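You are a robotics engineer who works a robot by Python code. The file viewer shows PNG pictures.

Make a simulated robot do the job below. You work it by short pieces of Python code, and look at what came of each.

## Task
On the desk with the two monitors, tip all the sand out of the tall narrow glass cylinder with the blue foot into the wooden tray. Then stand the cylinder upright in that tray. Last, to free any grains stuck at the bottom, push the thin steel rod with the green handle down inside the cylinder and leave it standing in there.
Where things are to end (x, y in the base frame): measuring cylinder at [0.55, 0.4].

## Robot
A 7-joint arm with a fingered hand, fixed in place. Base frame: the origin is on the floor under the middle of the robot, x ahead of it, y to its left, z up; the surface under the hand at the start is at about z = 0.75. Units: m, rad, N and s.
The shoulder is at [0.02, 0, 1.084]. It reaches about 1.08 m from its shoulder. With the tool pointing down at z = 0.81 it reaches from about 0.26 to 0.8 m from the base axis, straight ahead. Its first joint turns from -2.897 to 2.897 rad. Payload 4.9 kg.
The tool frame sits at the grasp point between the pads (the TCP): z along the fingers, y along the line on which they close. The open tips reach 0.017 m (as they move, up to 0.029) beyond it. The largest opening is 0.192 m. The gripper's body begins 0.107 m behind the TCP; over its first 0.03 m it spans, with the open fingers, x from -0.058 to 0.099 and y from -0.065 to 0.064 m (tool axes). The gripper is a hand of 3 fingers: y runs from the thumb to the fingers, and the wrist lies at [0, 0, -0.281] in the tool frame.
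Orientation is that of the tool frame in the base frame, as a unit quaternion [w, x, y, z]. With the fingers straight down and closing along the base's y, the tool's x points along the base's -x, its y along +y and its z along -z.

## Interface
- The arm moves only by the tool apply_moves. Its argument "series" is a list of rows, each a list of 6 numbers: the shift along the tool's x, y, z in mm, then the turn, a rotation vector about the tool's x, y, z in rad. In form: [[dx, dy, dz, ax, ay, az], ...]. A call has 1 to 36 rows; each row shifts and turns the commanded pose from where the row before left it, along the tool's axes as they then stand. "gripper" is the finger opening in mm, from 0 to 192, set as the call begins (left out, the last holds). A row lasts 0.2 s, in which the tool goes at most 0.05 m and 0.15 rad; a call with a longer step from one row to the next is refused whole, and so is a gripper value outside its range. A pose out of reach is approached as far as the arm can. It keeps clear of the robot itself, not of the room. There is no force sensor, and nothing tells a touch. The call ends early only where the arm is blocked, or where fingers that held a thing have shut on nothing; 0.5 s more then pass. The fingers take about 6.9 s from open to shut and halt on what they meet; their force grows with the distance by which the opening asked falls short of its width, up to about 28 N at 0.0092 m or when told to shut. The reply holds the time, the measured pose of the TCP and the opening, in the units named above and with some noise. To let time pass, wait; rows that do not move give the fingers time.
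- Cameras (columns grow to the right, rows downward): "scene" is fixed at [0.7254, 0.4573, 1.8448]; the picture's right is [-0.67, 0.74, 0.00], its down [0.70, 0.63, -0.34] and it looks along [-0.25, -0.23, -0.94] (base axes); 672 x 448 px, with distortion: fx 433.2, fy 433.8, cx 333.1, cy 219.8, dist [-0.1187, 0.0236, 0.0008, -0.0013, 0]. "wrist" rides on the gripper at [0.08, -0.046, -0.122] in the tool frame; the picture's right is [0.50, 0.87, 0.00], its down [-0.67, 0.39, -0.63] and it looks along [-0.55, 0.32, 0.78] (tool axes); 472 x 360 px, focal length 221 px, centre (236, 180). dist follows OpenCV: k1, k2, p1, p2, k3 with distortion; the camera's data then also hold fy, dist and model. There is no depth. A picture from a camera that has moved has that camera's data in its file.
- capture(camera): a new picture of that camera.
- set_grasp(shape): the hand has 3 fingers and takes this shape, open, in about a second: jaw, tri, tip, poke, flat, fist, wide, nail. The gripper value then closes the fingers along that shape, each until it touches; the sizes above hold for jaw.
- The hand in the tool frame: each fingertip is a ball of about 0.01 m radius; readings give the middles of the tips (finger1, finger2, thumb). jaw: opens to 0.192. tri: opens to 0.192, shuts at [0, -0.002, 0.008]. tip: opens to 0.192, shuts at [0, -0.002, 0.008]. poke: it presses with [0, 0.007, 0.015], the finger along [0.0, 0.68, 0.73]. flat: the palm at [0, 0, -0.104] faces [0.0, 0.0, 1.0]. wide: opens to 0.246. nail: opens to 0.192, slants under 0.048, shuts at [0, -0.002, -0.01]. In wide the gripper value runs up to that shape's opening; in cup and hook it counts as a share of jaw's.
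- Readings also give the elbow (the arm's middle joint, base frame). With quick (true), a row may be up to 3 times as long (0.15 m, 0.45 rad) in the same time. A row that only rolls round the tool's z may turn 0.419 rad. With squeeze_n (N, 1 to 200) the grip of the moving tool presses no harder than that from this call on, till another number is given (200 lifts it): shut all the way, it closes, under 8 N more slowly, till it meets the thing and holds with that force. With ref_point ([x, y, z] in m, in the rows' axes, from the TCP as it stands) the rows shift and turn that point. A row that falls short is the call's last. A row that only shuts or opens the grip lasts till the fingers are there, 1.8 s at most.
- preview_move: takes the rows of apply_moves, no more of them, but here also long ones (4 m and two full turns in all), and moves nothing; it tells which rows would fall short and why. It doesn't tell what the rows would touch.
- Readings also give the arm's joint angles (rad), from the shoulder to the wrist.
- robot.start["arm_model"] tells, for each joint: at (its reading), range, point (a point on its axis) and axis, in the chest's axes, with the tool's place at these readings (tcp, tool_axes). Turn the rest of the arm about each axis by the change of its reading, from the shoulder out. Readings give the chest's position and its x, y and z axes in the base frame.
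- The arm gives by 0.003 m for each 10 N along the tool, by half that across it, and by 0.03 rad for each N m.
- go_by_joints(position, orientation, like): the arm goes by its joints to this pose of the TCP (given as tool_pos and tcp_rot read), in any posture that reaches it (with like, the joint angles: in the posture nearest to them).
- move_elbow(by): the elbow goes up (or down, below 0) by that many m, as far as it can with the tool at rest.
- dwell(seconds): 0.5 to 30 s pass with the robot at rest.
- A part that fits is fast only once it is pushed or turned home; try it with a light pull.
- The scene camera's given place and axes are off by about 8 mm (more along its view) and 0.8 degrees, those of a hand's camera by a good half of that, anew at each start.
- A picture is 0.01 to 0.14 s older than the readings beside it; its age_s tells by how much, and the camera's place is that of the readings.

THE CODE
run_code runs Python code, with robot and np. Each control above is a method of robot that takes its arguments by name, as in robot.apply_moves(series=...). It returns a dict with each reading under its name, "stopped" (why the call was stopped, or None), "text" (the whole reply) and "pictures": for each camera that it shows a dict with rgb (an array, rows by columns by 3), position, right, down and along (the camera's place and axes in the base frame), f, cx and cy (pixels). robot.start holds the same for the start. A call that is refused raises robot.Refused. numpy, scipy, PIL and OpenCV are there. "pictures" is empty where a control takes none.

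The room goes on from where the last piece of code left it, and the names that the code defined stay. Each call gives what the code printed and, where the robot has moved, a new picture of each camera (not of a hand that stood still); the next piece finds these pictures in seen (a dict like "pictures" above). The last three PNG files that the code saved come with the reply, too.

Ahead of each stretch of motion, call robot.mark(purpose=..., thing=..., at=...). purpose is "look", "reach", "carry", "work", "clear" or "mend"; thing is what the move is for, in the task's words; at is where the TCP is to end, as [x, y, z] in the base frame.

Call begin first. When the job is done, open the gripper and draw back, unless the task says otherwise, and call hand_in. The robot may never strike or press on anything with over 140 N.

Request:
begin()

```text
The code runs in /workdir/runs/start0.
t: 0.0
tool_pos: [0.4558, 0.081, 1.2647]
tcp_rot: [0.0, 0.0, 1.0, 0.0]
grip_width: 0.1919
shape: jaw
fingertips: [[0.0922, 0.0533, 0.0081], [-0.0908, 0.0532, 0.0087], [0.0002, -0.1056, 0.0077]]
joint angles: [-0.339, -0.03, -0.007, 1.463, 0.0, 1.714, -1.232]
elbow: [0.0477, 0.0109, 1.4458]
chest position: [-0.0002, -0.0005, 1.0838]
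chest axes: [[1.0, 0.0, 0.0], [0.0, 1.0, 0.0], [0.0, 0.0, 1.0]]
at 0 s; pictures: scene, wrist
```

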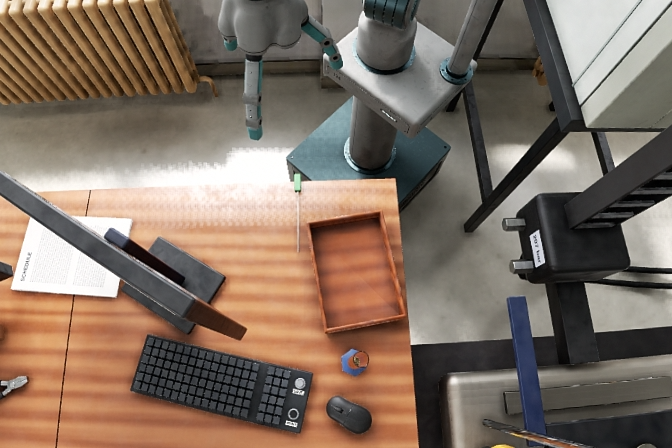

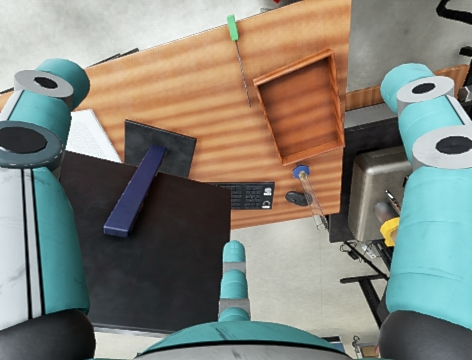

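```python
import numpy as np, cv2, json
from PIL import Image
s=robot.start
for k,v in s.items():
    if k!='pictures': print(k, v)
for c,p in s['pictures'].items():
    print(c,{k:(v if k!='rgb' else v.shape) for k,v in p.items()})
S0=s['pictures']['scene'];W0=s['pictures']['wrist']
def crop(p,box,sc,name):
    im=Image.fromarray(p['rgb'] if isinstance(p,dict) else p).crop(box)
    im=im.resize((int(im.width*sc),int(im.height*sc)),Image.BICUBIC); im.save(name)
crop(S0,(260,150,440,448),4,'a.png')
crop(W0,(200,0,380,250),5,'b.png')
crop(S0,(325,330,395,390),14,'c.png')
```

```text
stopped None
text t: 0.0
tool_pos: [0.4558, 0.081, 1.2647]
tcp_rot: [0.0, 0.0, 1.0, 0.0]
grip_width: 0.1919
shape: jaw
fingertips: [[0.0922, 0.0533, 0.0081], [-0.0908, 0.0532, 0.0087], [0.0002, -0.1056, 0.0077]]
joint angles: [-0.339, -0.03, -0.007, 1.463, 0.0, 1.714, -1.232]
elbow: [0.0477, 0.0109, 1.4458]
chest position: [-0.0002, -0.0005, 1.0838]
chest axes: [[1.0, 0.0, 0.0], [0.0, 1.0, 0.0], [0.0, 0.0, 1.0]]
t 0.0
tool_pos [0.4558, 0.081, 1.2647]
tcp_rot [0.0, 0.0, 1.0, 0.0]
grip_width 0.1919
shape jaw
fingertips [[0.0922, 0.0533, 0.0081], [-0.0908, 0.0532, 0.0087], [0.0002, -0.1056, 0.0077]]
joint angles [-0.339, -0.03, -0.007, 1.463, 0.0, 1.714, -1.232]
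elbow [0.0477, 0.0109, 1.4458]
chest position [-0.0002, -0.0005, 1.0838]
chest axes [[1.0, 0.0, 0.0], [0.0, 1.0, 0.0], [0.0, 0.0, 1.0]]
arm_model {'at': [-0.3379, -0.02897, -0.00628, 1.46206, 0.00017, 1.71461, -1.23273], 'range': [[-2.86234, 2.86234], [-1.46608, 2.05949], [-0.45379, 1.65806], [0.03491, 2.56563], [-2.86234, 2.86234], [-2.00713, 2.00713], [-3.00197, 3.00197]], 'point': [[0.02, 0.0, -0.1732], [0.02, 0.0, 0.0002], [0.015, -0.0018, 0.181], [0.0463, 0.0092, 0.3632], [0.1668, 0.0515, 0.4217], [0.4569, 0.0811, 0.4628], [0.4569, 0.0811, 0.3928]], 'axis': [[0.0, 0.0, -1.0], [-0.3315, 0.9435, 0.0], [-0.3315, 0.9435, 0.0], [-0.3315, 0.9435, 0.0], [0.9337, 0.328, 0.1435], [-0.3315, 0.9435, 0.0001], [0.0001, 0.0002, -1.0]], 'slides': [False, False, False, False, False, False, False], 'tcp': [0.4569, 0.0812, 0.1817], 'tool_axes': [[-1.0, 0.0001, -0.0001], [0.0001, 1.0, 0.0002], [0.0001, 0.0002, -1.0]]}
scene {'position': array([0.7254, 0.4573, 1.8448]), 'right': array([-0.6701,  0.7423,  0.    ]), 'down': array([ 0.6983,  0.6303, -0.3393]), 'along': array([-0.2518, -0.2273, -0.9407]), 'f': 433.2, 'cx': 333.1, 'cy': 219.8, 'fy': 433.8, 'dist': array([-0.1187,  0.0236,  0.0008, -0.0013,  0.    ]), 'model': 'radial', 'age_s': 0.075, 'rgb': (448, 672, 3)}
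wrist {'position': array([0.3779, 0.0361, 1.3869]), 'right': array([-4.999e-01,  8.661e-01,  8.000e-04]), 'down': array([0.672 , 0.3873, 0.6312]), 'along': array([ 0.5464,  0.3161, -0.7756]), 'f': 220.8, 'cx': 236.0, 'cy': 180.0, 'age_s': 0.07, 'rgb': (360, 472, 3)}
at 0 s; pictures: a.png, b.png, c.png
```

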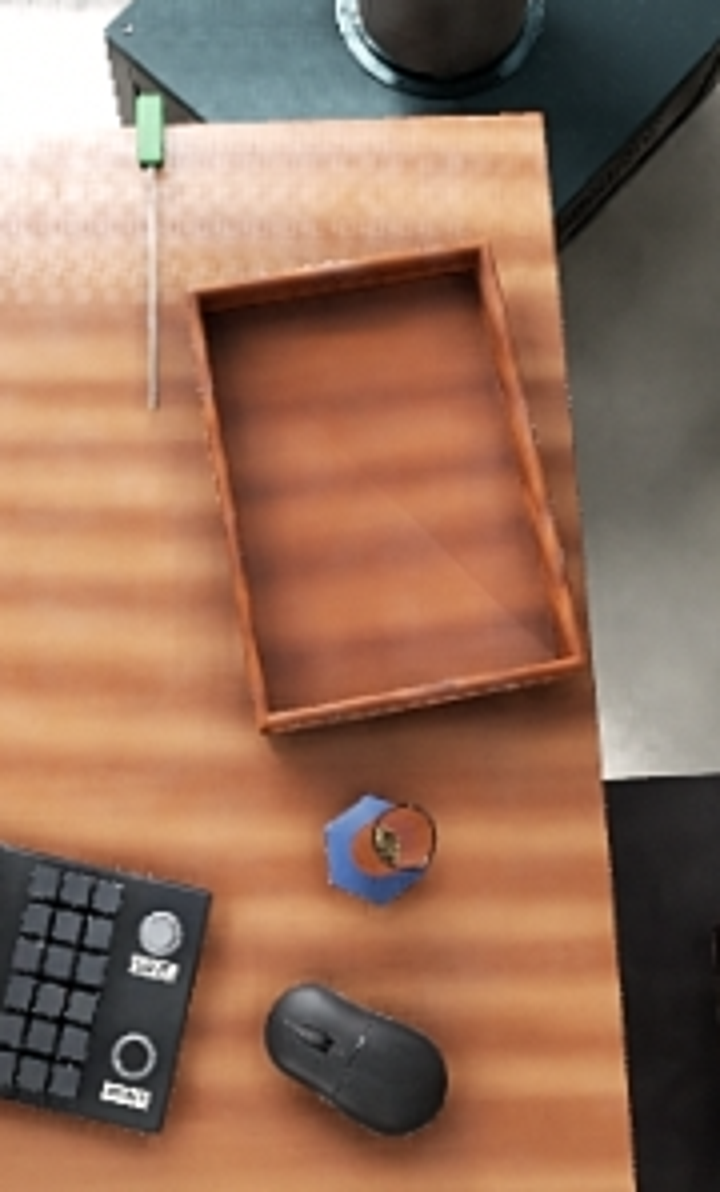

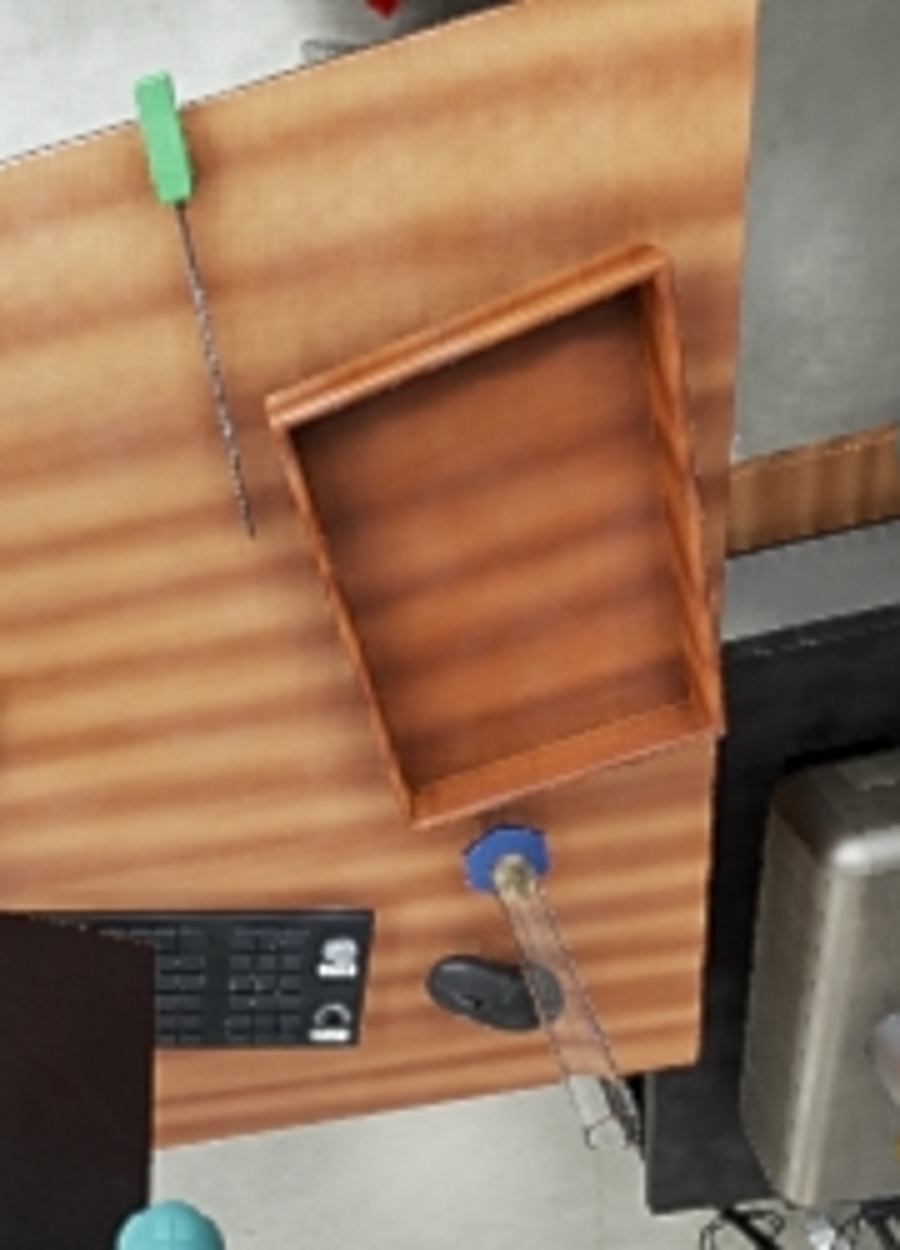

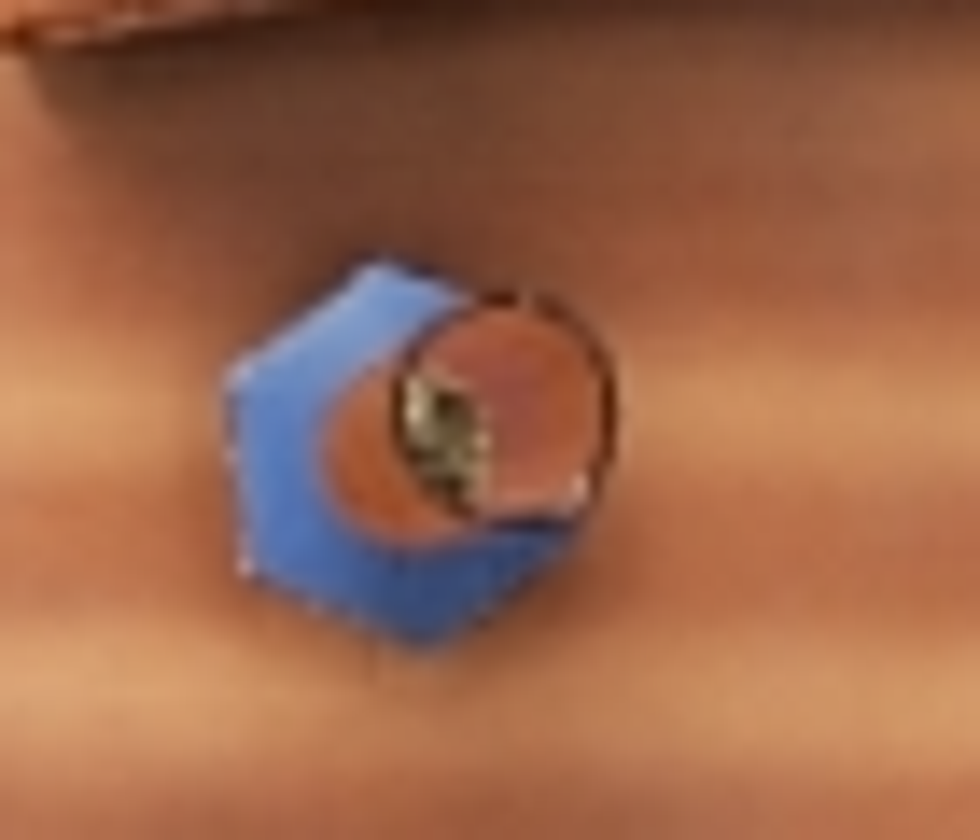

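```python
from scipy.spatial.transform import Rotation as Rot
np.set_printoptions(precision=4,suppress=True,linewidth=150)
def ray(p,u,v):
    fy=p.get('fy',p['f'])
    if 'dist' in p:
        K=np.array([[p['f'],0,p['cx']],[0,fy,p['cy']],[0,0,1]])
        x,y=cv2.undistortPoints(np.array([[[u,v]]],float),K,np.array(p['dist']))[0,0]
    else: x,y=(u-p['cx'])/p['f'],(v-p['cy'])/fy
    d=x*np.array(p['right'])+y*np.array(p['down'])+np.array(p['along'])
    return np.array(p['position']),d/np.linalg.norm(d)
def onz(p,u,v,z):
    o,d=ray(p,u,v); return o+d*(z-o[2])/d[2]
def proj(p,X):
    X=np.atleast_2d(X)-p['position']
    c=np.stack([X@p['right'],X@p['down'],X@p['along']],1)
    fy=p.get('fy',p['f'])
    K=np.array([[p['f'],0,p['cx']],[0,fy,p['cy']],[0,0,1]])
    return cv2.projectPoints(c,np.zeros(3),np.zeros(3),K,np.array(p.get('dist',np.zeros(5)),float))[0][:,0]
def tri(rs):
    A=np.zeros((3,3));b=np.zeros(3)
    for o,d in rs:
        M=np.eye(3)-np.outer(d,d);A+=M;b+=M@o
    X=np.linalg.solve(A,b)
    return X,[round(float(np.linalg.norm(np.cross(X-o,d))),4) for o,d in rs]
sa=lambda x,y:(260+x/4-.5,150+y/4-.5)
wb=lambda x,y:(200+x/5-.5,y/5-.5)
sc=lambda x,y:(325+x/14-.5,330+y/14-.5)
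pairs={'tray1':(sa(193,292),wb(266,408)),'tray2':(sa(487,243),wb(668,255)),'tray3':(sa(583,662),wb(722,735)),'tray4':(sa(263,733),wb(415,828)),
'rodtip':(sa(154,408),wb(252,537)),'rodneck':(sa(151,167),wb(180,205)),'hend':(sa(149,96),wb(152,76)),'foot':(sc(405,455),wb(507,860)),'top':(sc(505,412),wb(612,1135)),
'kb':(sa(212,892),wb(374,911)),'kb2':(sa(162,1132),wb(358,1046)),'btn':(sa(160,932),wb(338,938))}
for k,(a,b) in pairs.items():
    print(k,*tri([ray(S0,*a),ray(W0,*b)]),onz(S0,*a,.75),onz(W0,*b,.75))
for n,uv in dict(deskc=(395,178),deskl=(90,189),deskr=(418,447),mon1=(246,328),mon2=(240,340),mon3=(0,172)).items(): print(n,onz(S0,*uv,.75))
crop(S0,(0,130,336,448),3,'a.png')
crop(W0,(0,0,472,360),2.5,'b.png')
crop(S0,(180,0,500,230),3,'c.png')
```

```text
tray1 [0.4937 0.156  0.7864] [0.0027, 0.0027] [0.4836 0.1475 0.75  ] [0.5028 0.1614 0.75  ]
tray2 [0.3423 0.2788 0.7964] [0.0009, 0.0009] [0.3244 0.2713 0.75  ] [0.3403 0.2973 0.75  ]
tray3 [0.5112 0.4946 0.8014] [0.0016, 0.0016] [0.4992 0.4973 0.75  ] [0.5243 0.5338 0.75  ]
tray4 [0.6671 0.3804 0.79  ] [0.0006, 0.0006] [0.6654 0.3771 0.75  ] [0.686  0.4039 0.75  ]
rodtip [0.5619 0.1883 0.768 ] [0.0003, 0.0003] [0.5594 0.1836 0.75  ] [0.5671 0.1929 0.75  ]
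rodneck [0.4424 0.0721 0.7733] [0.0004, 0.0004] [0.4365 0.0635 0.75  ] [0.4446 0.0738 0.75  ]
hend [0.4063 0.0367 0.7784] [0.0007, 0.0007] [0.3984 0.025  0.75  ] [0.407  0.0372 0.75  ]
foot [0.6721 0.4748 0.7562] [0.0006, 0.0006] [0.6714 0.4753 0.75  ] [0.6755 0.4787 0.75  ]
top [0.6719 0.4765 1.0027] [0.0015, 0.0015] [0.6543 0.4834 0.75  ] [0.8671 0.7645 0.75  ]
kb [0.756  0.4183 0.7597] [0.0003, 0.0003] [0.756  0.4182 0.75  ] [0.7621 0.424  0.75  ]
kb2 [0.8743 0.4884 0.7653] [0.0006, 0.0006] [0.8759 0.4893 0.75  ] [0.887  0.4991 0.75  ]
btn [0.7933 0.4115 0.7571] [0.0005, 0.0005] [0.7941 0.4109 0.75  ] [0.7976 0.4161 0.75  ]
deskc [0.2243 0.2381 0.75  ]
deskl [ 0.8289 -0.3869  0.75  ]
deskr [0.7167 0.7168 0.75  ]
mon1 [0.7899 0.2235 0.75  ]
mon2 [0.8207 0.2334 0.75  ]
mon3 [ 0.9905 -0.655   0.75  ]
at 0 s; pictures: a.png, b.png, c.png
```

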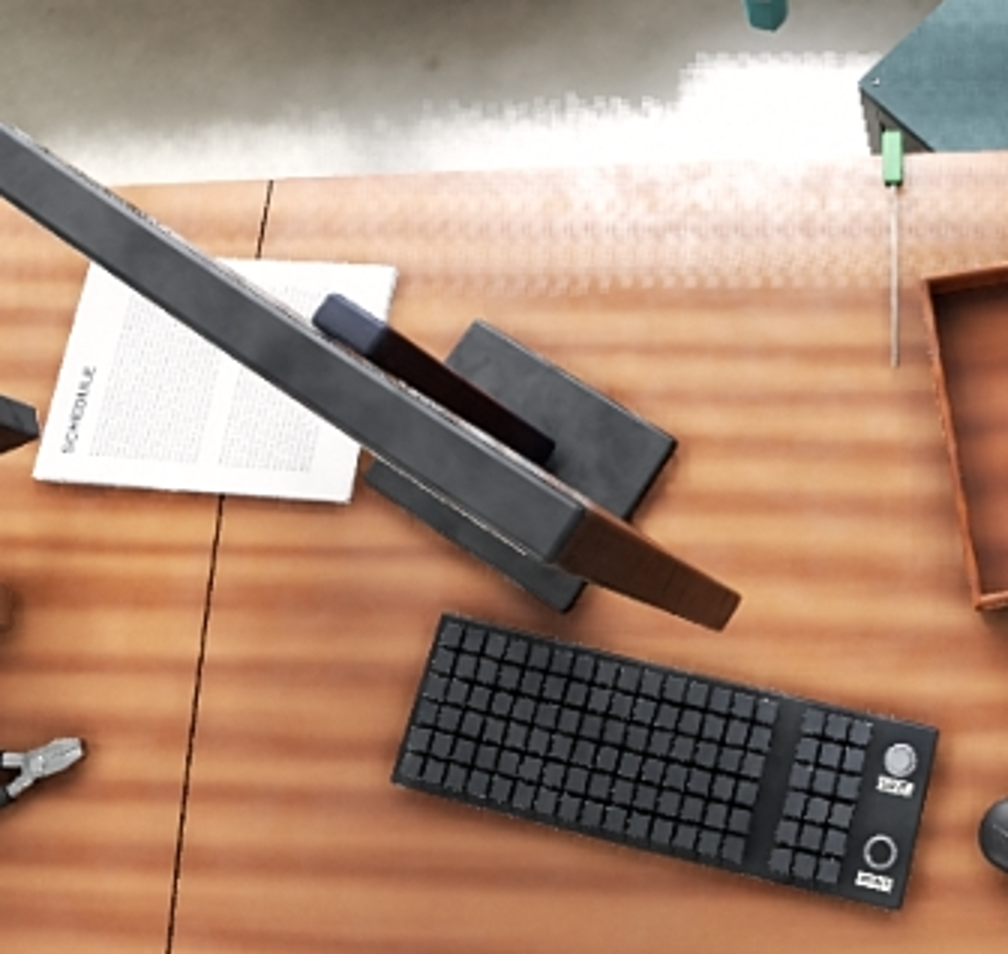

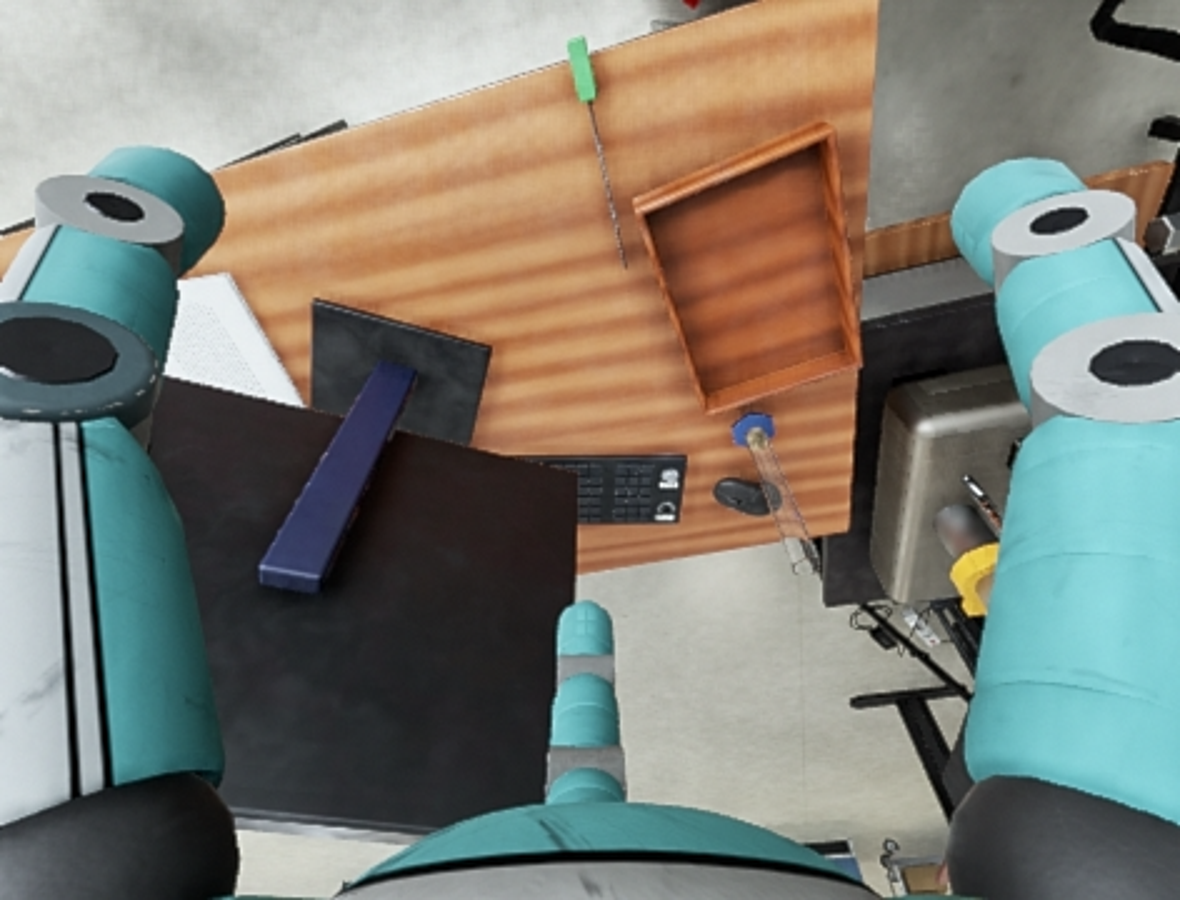

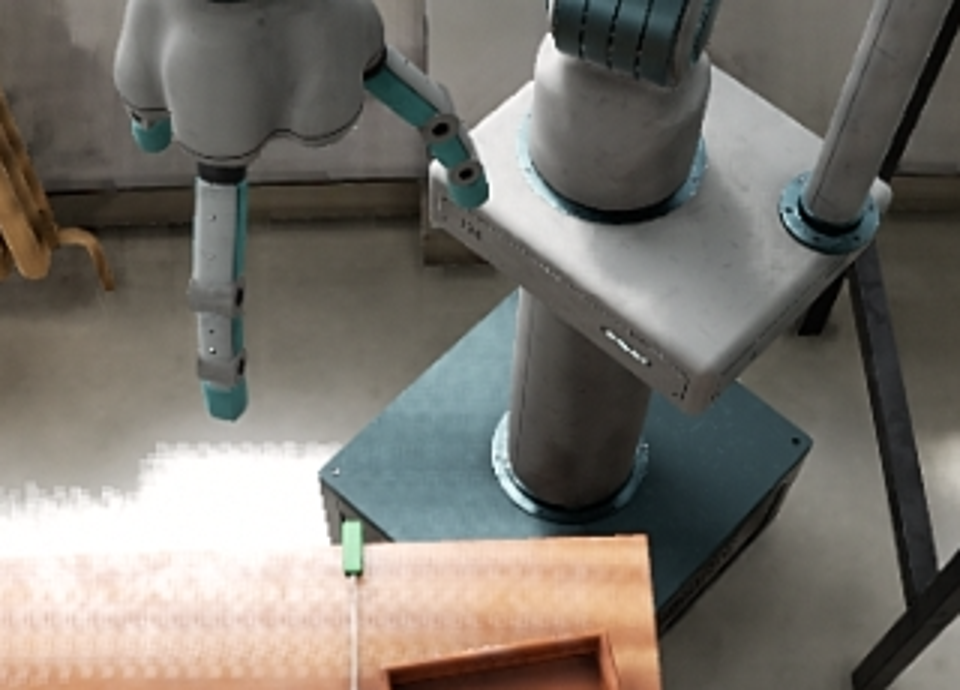

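```python
s3=lambda x,y:(x/3-.5,130+y/3-.5)
w25=lambda x,y:(x/2.5-.5,y/2.5-.5)
for k,(a,b) in {'base1':(s3(677,440),w25(491,346)),'base2':(s3(477,320),w25(314,298)),'monbot':(s3(741,594),w25(578,473)),'neck1':(s3(332,293),w25(260,568)),'paper':(s3(397,268),w25(228,273)),
 'visebase':((523,418),w25(985,570))}.items():
    print(k,*tri([ray(S0,*a),ray(W0,*b)]))
for z in (1.1,1.15,1.2,1.25): print(z,onz(S0,*s3(585,503),z),onz(S0,*s3(548,560),z),onz(S0,*s3(5,125),z))
for z in (.85,.9): print('pole',onz(S0,457,70,z),'j1',onz(S0,385,50,z))
for z in (.6,.8,1.0,1.2): print('black',z,onz(S0,503,225,z),onz(S0,510,267,z),onz(S0,540,195,z),'blue',onz(S0,516,298,z))
# fingertip check of scene cam
def q2R(q): return Rot.from_quat([q[1],q[2],q[3],q[0]]).as_matrix()
def R2q(R):
    q=Rot.from_matrix(R).as_quat(); return [q[3],q[0],q[1],q[2]]
R0=q2R(s['tcp_rot']);p0=np.array(s['tool_pos'])
print(proj(S0,p0+np.array(s['fingertips'])@R0.T))
am=s['arm_model'];CH=np.array([0,0,1.0838])
def fk(q,allp=False):
    R=np.eye(3);t=np.zeros(3);pts=[];axs=[]
    for i in range(7):
        a=np.array(am['axis'][i]);a=a/np.linalg.norm(a);p=np.array(am['point'][i])
        pts.append(R@p+t+CH);axs.append(R@a)
        Ri=Rot.from_rotvec(a*(q[i]-am['at'][i])).as_matrix()
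        t=R@(p-Ri@p)+t;R=R@Ri
    P=R@np.array(am['tcp'])+t+CH;Rt=R@np.array(am['tool_axes']).T
    return (P,Rt,np.array(pts),np.array(axs)) if allp else (P,Rt)
rng=np.array(am['range'])
def ik(P,R,q,it=60):
    q=np.array(q,float)
    for _ in range(it):
        p,r,pts,axs=fk(q,True)
        e=np.r_[P-p,0.3*Rot.from_matrix(R@r.T).as_rotvec()]
        if np.linalg.norm(e)<1e-5:break
        J=np.r_[np.cross(axs,p-pts).T,0.3*axs.T]
        dq=J.T@np.linalg.solve(J@J.T+1e-4*np.eye(6),e)
        q=np.clip(q+dq*min(1,.3/max(abs(dq).max(),1e-9)),rng[:,0],rng[:,1])
    return q,np.linalg.norm(e)
print(fk(s['joint angles']))
crop(W0,(285,155,340,240),12,'a.png')
crop(W0,(215,5,260,55),18,'b.png')
crop(S0,(280,165,315,205),22,'c.png')
```

```text
base1 [0.7335 0.0944 0.7625] [0.0012, 0.0012]
base2 [ 0.7807 -0.1153  0.7632] [0.0032, 0.0032]
monbot [0.781  0.2496 0.8701] [0.0005, 0.0005]
neck1 [ 0.8155 -0.0188  1.1035] [0.0014, 0.0014]
paper [ 0.7994 -0.2088  0.763 ] [0.0036, 0.0036]
visebase [0.5791 0.7693 0.9531] [0.0414, 0.0414]
1.1 [0.7938 0.194  1.1   ] [0.8309 0.2025 1.1   ] [ 0.9029 -0.299   1.1   ]
1.15 [0.7892 0.2117 1.15  ] [0.8238 0.2196 1.15  ] [ 0.891  -0.2483  1.15  ]
1.2 [0.7846 0.2294 1.2   ] [0.8167 0.2367 1.2   ] [ 0.8791 -0.1975  1.2   ]
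1.25 [0.78   0.2471 1.25  ] [0.8096 0.2538 1.25  ] [ 0.8672 -0.1467  1.25  ]
pole [-0.1188  0.1752  0.85  ] j1 [-0.0325 -0.0227  0.85  ]
pole [-0.0763  0.1893  0.9   ] j1 [0.0056 0.0015 0.9   ]
black 0.6 [0.0515 0.5593 0.6   ] [0.1475 0.6519 0.6   ] [-0.1169  0.5937  0.6   ] blue [0.2126 0.7194 0.6   ]
black 0.8 [0.1597 0.5429 0.8   ] [0.2403 0.6206 0.8   ] [0.0185 0.5718 0.8   ] blue [0.295  0.6773 0.8   ]
black 1.0 [0.268  0.5265 1.    ] [0.3332 0.5894 1.    ] [0.1538 0.5499 1.    ] blue [0.3774 0.6352 1.    ]
black 1.2 [0.3763 0.5101 1.2   ] [0.426  0.5581 1.2   ] [0.2891 0.5279 1.2   ] blue [0.4598 0.5931 1.2   ]
[[334.62    67.128 ]
 [256.3374 137.4225]
 [230.6597  50.3666]]
(array([0.4566, 0.0816, 1.2659]), array([[-1.    , -0.0002,  0.0015],
       [-0.0002,  1.    ,  0.0005],
       [-0.0015,  0.0005, -1.    ]]))
at 0 s; pictures: a.png, b.png, c.png
```

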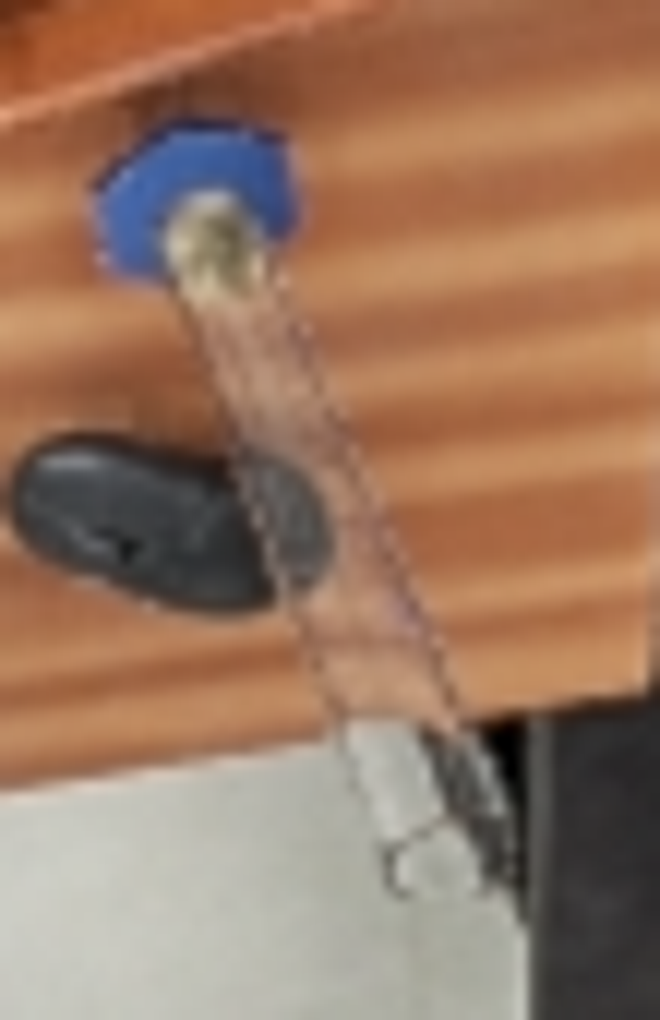

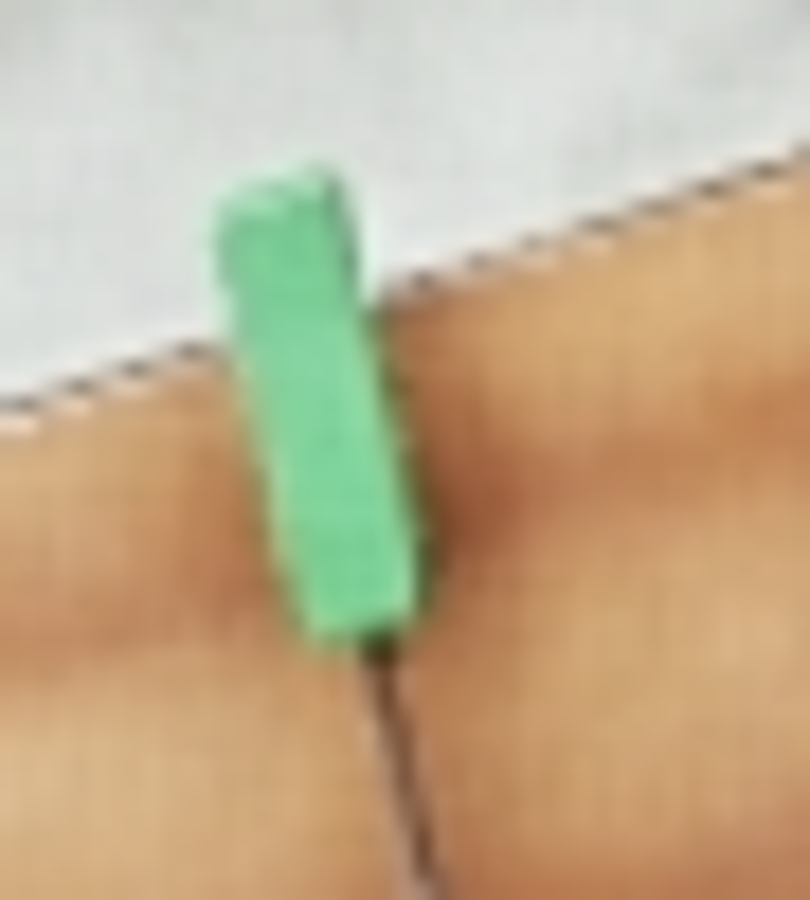

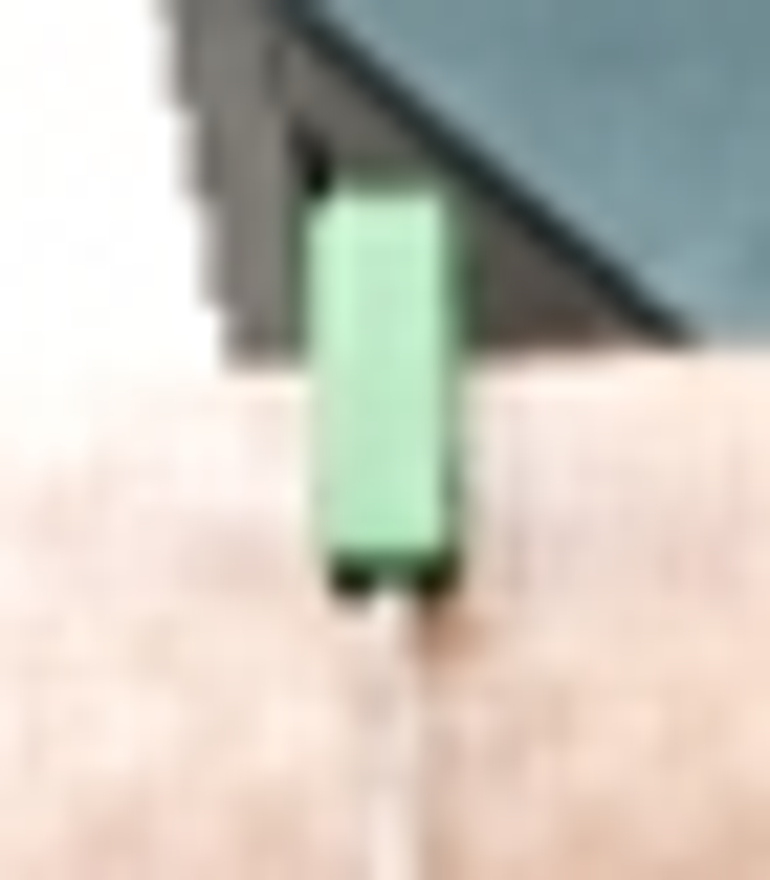

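```python
crop(S0,(400,0,672,448),3,'a.png')
crop(W0,(330,0,472,360),4,'b.png')
for a in [(508,224),(515,267)]:
    print(tri([ray(S0,*a),ray(W0,465,94)]))
for z in (.5,.7,.9,1.1,1.2,1.3): print(z,proj(W0,onz(S0,516,298,z)),proj(W0,onz(S0,508,224,z)),proj(W0,onz(S0,515,267,z)),proj(W0,onz(S0,484,423,z)),proj(W0,onz(S0,448,375,z)))
```

```text
(array([0.2492, 0.5311, 0.9313]), [0.0259, 0.0259])
(array([0.2458, 0.6257, 0.8231]), [0.003, 0.003])
0.5 [[433.2288  62.1419]] [[464.764  -31.2025]] [[446.8976  28.4337]] [[374.3086 153.6186]] [[356.1115 131.3015]]
0.7 [[443.9504  94.6994]] [[478.3581   8.4131]] [[458.6605  63.5736]] [[382.1779 178.978 ]] [[364.4691 158.4464]]
0.9 [[459.476  141.8448]] [[498.1255  66.0188]] [[475.7195 114.5351]] [[393.5268 215.551 ]] [[376.5344 197.6332]]
1.1 [[483.9664 216.2132]] [[529.5066 157.469 ]] [[502.6908 195.1079]] [[411.3184 272.8864]] [[395.4776 259.159 ]]
1.2 [[502.4094 272.2176]] [[553.3014 226.8113]] [[523.0522 255.9344]] [[424.6283 315.7789]] [[409.6718 305.2604]]
1.3 [[528.3384 350.9544]] [[586.9936 324.9964]] [[551.7514 341.6691]] [[443.2136 375.6721]] [[429.5247 369.7407]]
at 0 s; pictures: a.png, b.png
```

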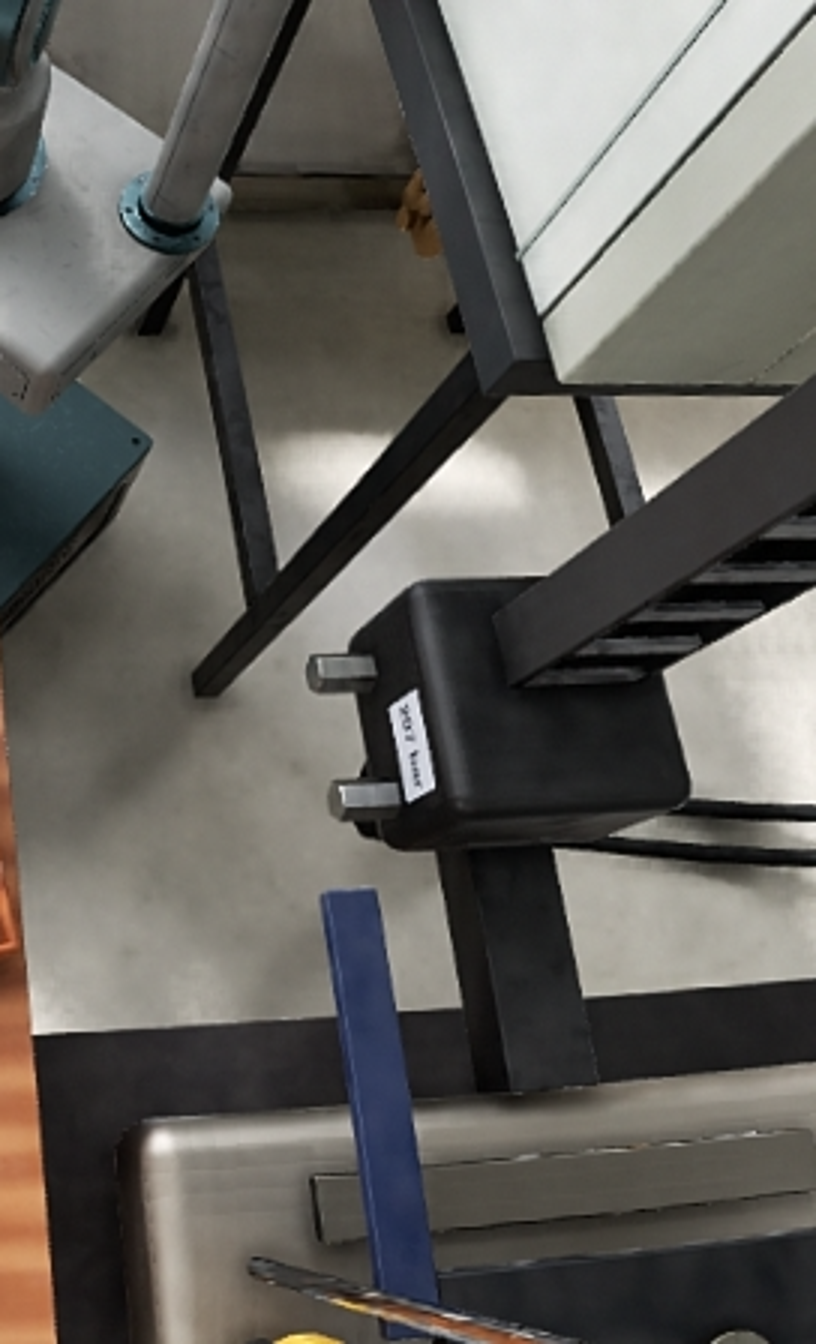

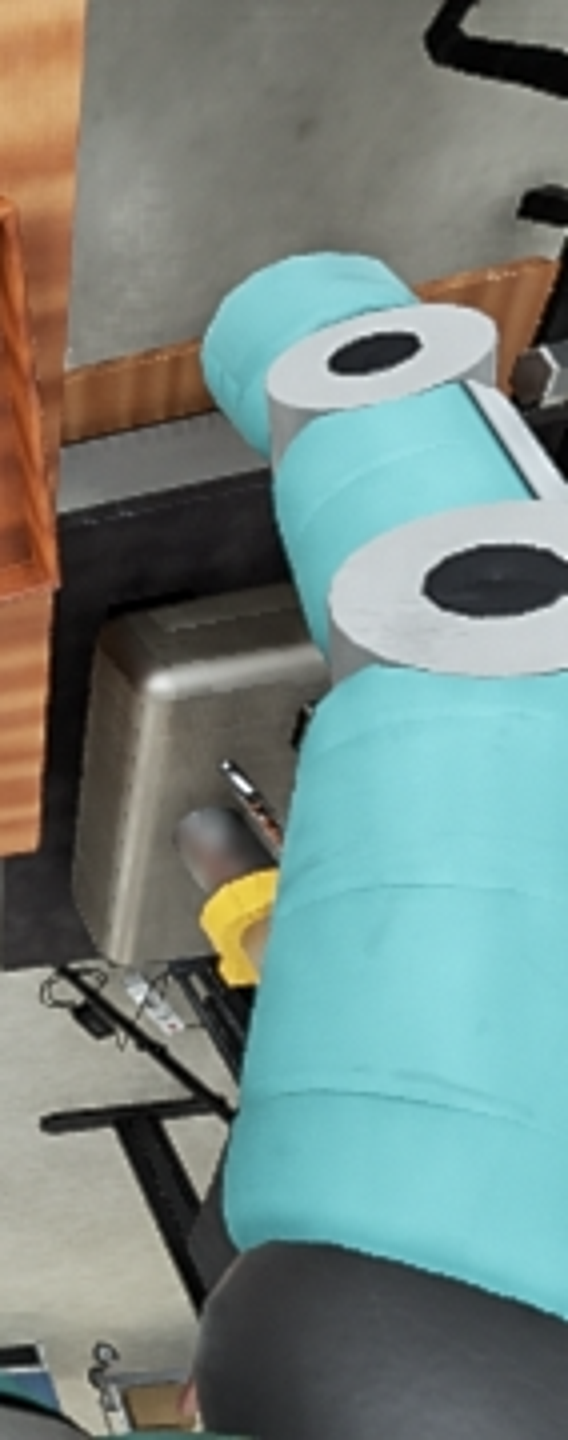

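```python
D=np.pi/180
def RR(phi,beta,rho=0):
    phi,beta,rho=phi*D,beta*D,rho*D
    z=np.array([np.cos(phi)*np.cos(beta),np.sin(phi)*np.cos(beta),-np.sin(beta)])
    x=np.array([np.cos(phi)*np.sin(beta),np.sin(phi)*np.sin(beta),np.cos(beta)])
    return np.stack([x,np.cross(z,x),z],1)@Rot.from_rotvec([0,0,rho]).as_matrix()
cmd=[np.array([0.4564,0.0811,1.2652]),R0.copy()]
def torows(poses,start=None):
    P,R=start or cmd;rows=[]
    for p,r in poses:
        rows.append([float(v) for v in np.r_[R.T@(p-P)*1000,Rot.from_matrix(R.T@r).as_rotvec()]]);P,R=p,r
    return rows
def sample(f,vl=0.04,va=0.13,ramp=2,N=400):
    ss=np.linspace(0,1,N+1);ps=[f(x) for x in ss]
    c=np.r_[0,np.cumsum([max(np.linalg.norm(b[0]-a[0])/vl,Rot.from_matrix(a[1].T@b[1]).magnitude()/va,1e-9) for a,b in zip(ps,ps[1:])])]
    n=1
    while True:
        w=np.array([min(1,(i+1)/(ramp+1),(n-i)/(ramp+1)) for i in range(n)])
        if w.sum()>=c[-1]:break
        n+=1
    return [f(x) for x in np.interp(np.cumsum(w)/w.sum()*c[-1],c,ss)]
LOG=[];last=s
def go(poses,**kw):
    global last
    rows=torows(poses)
    r=robot.apply_moves(series=rows,**kw)
    cmd[0],cmd[1]=poses[-1][0].copy(),poses[-1][1].copy();last=r;LOG.append(r)
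    print(r['text']);print('stopped',r['stopped'],'pos err',np.array(r['tool_pos'])-cmd[0],'rot err',Rot.from_matrix(q2R(r['tcp_rot'])@cmd[1].T).as_rotvec())
    return r
def chk(poses,q=None,every=3):
    q=np.array(last['joint angles']) if q is None else q
    for i,(p,r) in enumerate(poses):
        q,e=ik(p,r,q)
        if i%every==0 or i==len(poses)-1: print(i,p.round(3),'wrist',(p-0.281*r[:,2]).round(3),q.round(2),round(e,4))
    return q
CYL=np.array([0.672,0.4755]);PHI=40
pre=np.r_[CYL-0.085*np.array([np.cos(PHI*D),np.sin(PHI*D)]),0.905]
P0=cmd[0].copy()
def f(t):
    c=np.r_[pre[:2]-0.10*np.array([np.cos(PHI*D),np.sin(PHI*D)]),0.96]
    return (1-t)**2*P0+2*t*(1-t)*c+t*t*pre, RR(19.4+(PHI-19.4)*t,90-86*t,-160.6*(1-t))
path1=sample(f,0.045,0.14);print(len(path1));qpre=chk(path1)
print(robot.preview_move(series=torows(path1))['text'])
def Rpour(psi,th,gam):
    ax=np.array([-np.sin(psi*D),np.cos(psi*D),0])
    return Rot.from_rotvec(ax*th*D).as_matrix()@RR(psi-90+gam,0)
for psi,gam in [(145,30),(160,35),(175,40)]:
    print(psi,gam);ps=[]
    for t in np.linspace(0,1,8):
        r=Rpour(psi,75*t,(PHI+90-psi)*(1-t)+gam*t);ps.append((np.array([.672,.475,.96])*(1-t)+t*(np.array([.505,.281,.88])-.115*r[:,0]),r))
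    for th in (90,105,120,135,150):
        r=Rpour(psi,th,gam);ps.append((np.array([.505,.281,.82])-.115*r[:,0],r))
    chk(ps,qpre,2)
```

```text
24
0 [0.459 0.09  1.256] wrist [0.452 0.087 1.537] [-0.35 -0.05  0.    1.5  -0.    1.67 -1.18] 0.0
3 [0.477 0.155 1.184] wrist [0.423 0.132 1.458] [-0.48 -0.17  0.09  1.72 -0.02  1.29 -0.74] 0.0
6 [0.498 0.22  1.113] wrist [0.394 0.171 1.369] [-0.59 -0.24  0.19  1.9  -0.08  0.87 -0.25] 0.0
9 [0.519 0.276 1.052] wrist [0.373 0.198 1.279] [-0.68 -0.26  0.31  2.03 -0.26  0.44  0.33] 0.0
12 [0.54  0.323 1.002] wrist [0.36  0.216 1.19 ] [-0.66 -0.6   1.05  1.8  -1.01  0.1   1.42] 0.0
15 [0.56  0.362 0.962] wrist [0.358 0.227 1.104] [-0.59 -1.47  1.66  1.57 -1.58  0.    2.3 ] 0.3047
18 [0.58  0.392 0.931] wrist [0.367 0.234 1.022] [-0.63 -1.47  1.66  1.35 -1.36 -0.01  2.44] 0.4895
21 [0.6   0.415 0.91 ] wrist [0.384 0.239 0.948] [-0.67 -1.47  1.66  1.11 -0.8  -0.04  2.24] 0.6746
23 [0.607 0.421 0.905] wrist [0.392 0.241 0.925] [-0.73 -0.17  1.66  1.    0.04 -0.85  1.55] 0.0
would fall short: row 15, 16, 17, 18, 19, 20, 21, 22, 23 (row 15: joint 3 at its end (1 is at the shoulder); short by 0.007 m and 0.052 rad; another posture of the arm reaches the last pose)
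fingertips at the last pose, as now bent (base frame): [[0.653, 0.389, 0.995], [0.643, 0.381, 0.814], [0.546, 0.507, 0.905]]
145 30
0 [0.672 0.475 0.96 ] wrist [0.457 0.294 0.96 ] [-0.72  0.06  1.53  0.74  0.04 -0.76  1.54] 0.0
2 [0.634 0.413 0.907] wrist [0.465 0.188 0.903] [-0.53  0.02  1.66  0.85 -0.47 -1.02  1.46] 0.0
4 [0.613 0.339 0.866] wrist [0.486 0.09  0.902] [-0.27 -0.02  1.66  0.96 -0.96 -1.1   1.27] 0.0
6 [0.602 0.258 0.849] wrist [0.494 0.019 0.95 ] [-0.07 -0.18  1.65  1.08 -1.37 -1.    1.11] 0.0
8 [0.599 0.215 0.82 ] wrist [0.46  0.016 0.96 ] [-0.08 -0.33  1.66  1.25 -1.28 -0.77  0.63] 0.0
10 [0.587 0.224 0.878] wrist [0.389 0.065 0.999] [-0.32 -0.68  1.66  1.53 -0.64 -0.56 -0.19] 0.0
12 [0.552 0.248 0.92 ] wrist [0.313 0.118 0.99 ] [-0.6  -0.85  1.66  1.66  0.17 -0.64 -1.21] 0.0
160 35
0 [0.672 0.475 0.96 ] wrist [0.457 0.294 0.96 ] [-0.72  0.06  1.53  0.74  0.04 -0.76  1.54] 0.0
2 [0.636 0.415 0.907] wrist [0.493 0.174 0.886] [-0.46  0.14  1.65  0.74 -0.64 -1.13  1.56] 0.0
4 [0.619 0.349 0.866] wrist [0.547 0.078 0.89 ] [-0.19  0.23  1.62  0.68 -1.25 -1.25  1.41] 0.0
6 [0.612 0.278 0.849] wrist [0.575 0.022 0.959] [-0.02  0.11  1.59  0.7  -1.74 -1.17  1.29] 0.0
8 [0.613 0.242 0.82 ] wrist [0.534 0.025 0.981] [-0.02 -0.13  1.66  0.9  -1.76 -0.89  0.9 ] 0.0
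10 [0.599 0.247 0.878] wrist [0.444 0.058 1.017] [-0.19 -0.55  1.66  1.36 -1.2  -0.64  0.11] 0.0
12 [0.559 0.261 0.92 ] wrist [0.349 0.093 1.   ] [-0.46 -0.81  1.66  1.64 -0.34 -0.65 -0.92] 0.0
175 40
0 [0.672 0.475 0.96 ] wrist [0.457 0.294 0.96 ] [-0.72  0.06  1.53  0.74  0.04 -0.76  1.54] 0.0
2 [0.636 0.419 0.907] wrist [0.521 0.165 0.87 ] [-0.41  0.28  1.61  0.63 -0.78 -1.24  1.64] 0.0
4 [0.621 0.36  0.866] wrist [0.609 0.08  0.878] [-0.15  0.53  1.45  0.46 -1.45 -1.42  1.52] 0.0
6 [0.617 0.301 0.849] wrist [0.652 0.049 0.967] [-0.03  0.47  1.39  0.4  -1.97 -1.37  1.4 ] 0.0
8 [0.62  0.271 0.82 ] wrist [0.601 0.057 1.001] [-0.04  0.13  1.66  0.45 -2.1  -1.08  1.08] 0.0
10 [0.604 0.272 0.878] wrist [0.495 0.066 1.034] [-0.13 -0.4   1.66  1.13 -1.61 -0.75  0.32] 0.0
12 [0.562 0.276 0.92 ] wrist [0.388 0.075 1.01 ] [-0.33 -0.72  1.66  1.56 -0.8  -0.73 -0.69] 0.0
at 0 s; pictures: scene, wrist
```

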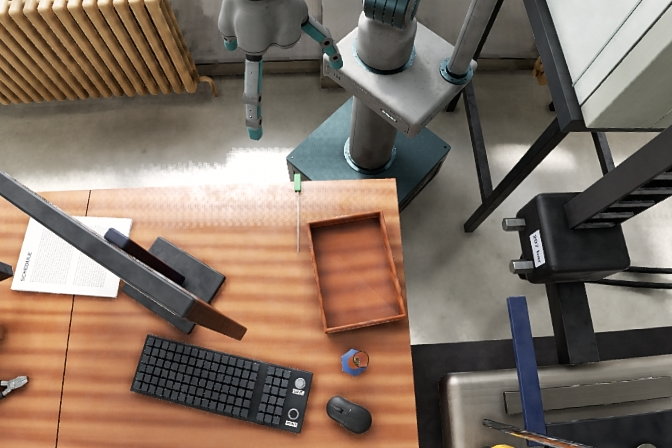

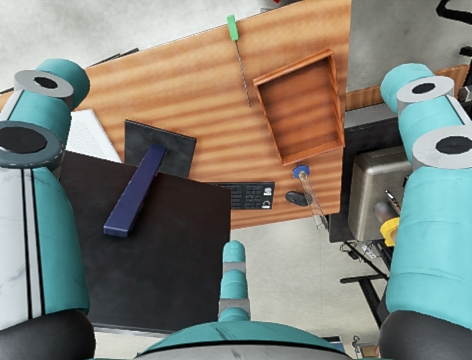

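```python
def phi_plane(P):
    d=np.array([P[0]-0.02,P[1]]);return (np.arctan2(d[1],d[0])+np.arcsin(0.0683/np.linalg.norm(d)))/D
print(phi_plane(P0),phi_plane(CYL),phi_plane([.55,.4]))
PHI=41
pre=np.r_[CYL-0.085*np.array([np.cos(PHI*D),np.sin(PHI*D)]),0.905]
def f(t):
    c=np.r_[pre[:2]-0.07*np.array([np.cos(PHI*D),np.sin(PHI*D)]),0.97]
    p=(1-t)**2*P0+2*t*(1-t)*c+t*t*pre
    return p, RR(phi_plane(p),90-86*t,-160.6*(1-t))
path1=sample(f,0.045,0.13);print(len(path1));qpre=chk(path1)
print(robot.preview_move(series=torows(path1))['text'])
# rest of the sequence, coarse
seq=path1[1::2]+[path1[-1],(np.r_[CYL,.89],RR(PHI,0)),(np.r_[CYL,.97],RR(PHI,0))]
psi,gam=155,35
for t in np.linspace(0,1,5)[1:]:
    r=Rpour(psi,75*t,(PHI+90-psi)*(1-t)+gam*t);seq.append((np.array([.672,.475,.97])*(1-t)+t*(np.array([.505,.281,.88])-.11*r[:,0]),r))
for th in (90,105,120,135,150):
    r=Rpour(psi,th,gam);seq.append((np.array([.505,.281,.82])-.11*r[:,0],r))
seq+=[(np.array([.57,.3,.97]),Rpour(psi,75,10)),(np.array([.55,.4,.97]),RR(43,0)),(np.array([.55,.4,.895]),RR(43,0)),(np.array([.50,.355,.895]),RR(43,0))]
print(len(seq),robot.preview_move(series=torows(seq))['text'])
q=np.array(s['joint angles'])
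for p,r in seq:
    q,e=ik(p,r,q);_,_,pts,axs=fk(q,True)
    w=p-.281*r[:,2]
    print(p.round(3),'w',w.round(3),'fore-end',(w+.0683*axs[5]).round(3),'elbow',pts[3].round(3),q.round(2),round(e,3))
```

```text
19.379128687004826 40.95823652299985 42.94641713091789
25
0 [0.46  0.091 1.255] wrist [0.453 0.089 1.536] [-0.36 -0.05  0.    1.5   0.    1.66 -1.18] 0.0
3 [0.486 0.166 1.179] wrist [0.428 0.136 1.453] [-0.48 -0.15  0.09  1.7   0.    1.26 -0.8 ] 0.0
6 [0.511 0.233 1.11 ] wrist [0.409 0.168 1.364] [-0.57 -0.2   0.19  1.86  0.    0.85 -0.4 ] 0.0
9 [0.533 0.287 1.054] wrist [0.396 0.188 1.279] [-0.63 -0.19  0.28  1.95 -0.    0.45 -0.03] 0.0
12 [0.552 0.33  1.008] wrist [0.388 0.202 1.197] [-0.66 -0.13  0.38  1.99 -0.    0.06  0.33] 0.0
15 [0.569 0.365 0.97 ] wrist [0.385 0.212 1.118] [-0.69 -0.03  0.5   1.96  0.   -0.3   0.67] 0.0
18 [0.585 0.392 0.94 ] wrist [0.385 0.222 1.042] [-0.71  0.1   0.59  1.89  0.   -0.64  1.01] 0.0
21 [0.599 0.411 0.917] wrist [0.39 0.23 0.97] [-0.71  0.26  0.67  1.77  0.   -0.94  1.35] 0.0
24 [0.608 0.42  0.905] wrist [0.396 0.236 0.925] [-0.71  0.38  0.71  1.67  0.   -1.12  1.57] 0.0
every row is in reach
fingertips at the last pose, as now bent (base frame): [[0.654, 0.389, 0.995], [0.644, 0.381, 0.814], [0.545, 0.505, 0.905]]
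28 every row is in reach
fingertips at the last pose, as now bent (base frame): [[0.543, 0.322, 0.986], [0.543, 0.322, 0.804], [0.434, 0.438, 0.895]]
[0.467 0.111 1.235] w [0.446 0.103 1.515] fore-end [0.42  0.166 1.515] elbow [0.034 0.006 1.447] [-0.39 -0.08  0.03  1.56  0.    1.56 -1.09] 0.0
[0.486 0.166 1.179] w [0.428 0.136 1.453] fore-end [0.397 0.196 1.453] elbow [0.022 0.001 1.446] [-0.48 -0.15  0.09  1.71  0.    1.26 -0.8 ] 0.0
[0.503 0.212 1.132] w [0.415 0.159 1.393] fore-end [0.379 0.217 1.393] elbow [ 0.02  -0.     1.444] [-0.54 -0.19  0.16  1.82  0.    0.98 -0.53] 0.0
[0.518 0.252 1.091] w [0.404 0.175 1.335] fore-end [0.366 0.232 1.335] elbow [0.026 0.004 1.441] [-0.59 -0.2   0.22  1.9   0.    0.71 -0.28] 0.0
[0.533 0.287 1.054] w [0.396 0.188 1.279] fore-end [0.356 0.243 1.279] elbow [0.038 0.013 1.438] [-0.63 -0.19  0.28  1.96  0.    0.45 -0.03] 0.0
[0.546 0.317 1.023] w [0.39  0.198 1.224] fore-end [0.349 0.252 1.224] elbow [0.056 0.028 1.433] [-0.65 -0.15  0.34  1.99 -0.    0.19  0.21] 0.0
[0.558 0.343 0.995] w [0.386 0.206 1.17 ] fore-end [0.344 0.259 1.17 ] elbow [0.078 0.047 1.422] [-0.67 -0.12  0.45  1.97  0.   -0.06  0.44] 0.0
[0.569 0.365 0.97 ] w [0.385 0.212 1.118] fore-end [0.341 0.265 1.118] elbow [0.104 0.069 1.408] [-0.69 -0.05  0.52  1.95  0.   -0.3   0.67] 0.0
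[0.58  0.384 0.949] w [0.385 0.219 1.067] fore-end [0.341 0.271 1.067] elbow [0.131 0.094 1.388] [-0.7   0.04  0.59  1.9   0.   -0.53  0.9 ] 0.0
[0.59  0.399 0.932] w [0.387 0.225 1.017] fore-end [0.342 0.276 1.017] elbow [0.157 0.118 1.363] [-0.71  0.14  0.65  1.84  0.   -0.74  1.12] 0.0
[0.599 0.411 0.917] w [0.39 0.23 0.97] fore-end [0.346 0.282 0.97 ] elbow [0.182 0.14  1.333] [-0.71  0.25  0.7   1.75  0.   -0.94  1.35] 0.0
[0.606 0.418 0.907] w [0.395 0.235 0.932] fore-end [0.35  0.287 0.932] elbow [0.2   0.156 1.306] [-0.71  0.34  0.73  1.67  0.   -1.09  1.53] 0.0
[0.608 0.42  0.905] w [0.396 0.236 0.925] fore-end [0.351 0.288 0.925] elbow [0.204 0.159 1.3  ] [-0.71  0.36  0.74  1.65  0.   -1.11  1.57] 0.0
[0.672 0.476 0.89 ] w [0.46  0.291 0.89 ] fore-end [0.415 0.343 0.89 ] elbow [0.238 0.189 1.242] [-0.71  0.61  0.69  1.35 -0.   -1.08  1.57] 0.0
[0.672 0.476 0.97 ] w [0.46  0.291 0.97 ] fore-end [0.415 0.343 0.97 ] elbow [0.212 0.167 1.297] [-0.71  0.43  0.66  1.46 -0.   -0.98  1.57] 0.0
[0.638 0.423 0.921] w [0.482 0.189 0.907] fore-end [0.427 0.227 0.894] elbow [0.252 0.13  1.267] [-0.51  0.47  0.76  1.51 -0.5  -1.27  1.43] 0.0
[0.619 0.364 0.881] w [0.52  0.101 0.898] fore-end [0.459 0.123 0.878] elbow [0.28  0.073 1.258] [-0.27  0.49  0.79  1.5  -0.99 -1.3   1.22] 0.0
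[0.609 0.301 0.857] w [0.546 0.039 0.938] fore-end [0.484 0.045 0.91 ] elbow [0.277 0.025 1.278] [-0.1   0.43  0.77  1.53 -1.39 -1.17  1.05] 0.0
[0.601 0.236 0.852] w [0.542 0.01  1.007] fore-end [0.483 0.002 0.974] elbow [0.242 0.001 1.322] [-0.01  0.27  0.74  1.62 -1.67 -0.94  0.94] 0.0
[0.605 0.235 0.82 ] w [0.507 0.026 0.981] fore-end [0.446 0.032 0.952] elbow [0.23  0.016 1.316] [-0.08  0.19  0.87  1.64 -1.41 -0.81  0.54] 0.0
[0.601 0.236 0.848] w [0.466 0.045 1.004] fore-end [0.407 0.065 0.976] elbow [0.186 0.028 1.336] [-0.17 -0.02  0.98  1.71 -1.13 -0.71  0.19] 0.0
[0.591 0.241 0.875] w [0.421 0.066 1.015] fore-end [0.367 0.101 0.992] elbow [0.141 0.035 1.343] [-0.28 -0.22  1.11  1.75 -0.79 -0.65 -0.22] 0.0
[0.575 0.248 0.898] w [0.375 0.088 1.012] fore-end [0.329 0.136 0.998] elbow [0.102 0.036 1.342] [-0.42 -0.4   1.24  1.77 -0.4  -0.65 -0.67] 0.0
[0.555 0.258 0.915] w [0.331 0.108 0.996] fore-end [0.293 0.164 0.994] elbow [0.08  0.036 1.337] [-0.54 -0.51  1.33  1.79 -0.07 -0.75 -1.09] 0.0
[0.57 0.3  0.97] w [0.464 0.044 1.017] fore-end [0.406 0.063 0.987] elbow [0.173 0.025 1.339] [-0.16 -0.08  1.02  1.7  -1.15 -1.17  0.72] 0.0
[0.55 0.4  0.97] w [0.344 0.208 0.97 ] fore-end [0.298 0.258 0.97 ] elbow [0.142 0.113 1.335] [-0.75 -0.03  0.99  1.74 -0.   -1.14  1.57] 0.0
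[0.55  0.4   0.895] w [0.344 0.208 0.895] fore-end [0.298 0.258 0.895] elbow [0.177 0.146 1.284] [-0.75  0.17  1.07  1.6  -0.   -1.26  1.57] 0.0
[0.5   0.355 0.895] w [0.294 0.163 0.895] fore-end [0.248 0.213 0.895] elbow [0.158 0.129 1.3  ] [-0.75  0.04  1.13  1.77  0.   -1.37  1.57] 0.0
at 0 s; pictures: scene, wrist
```

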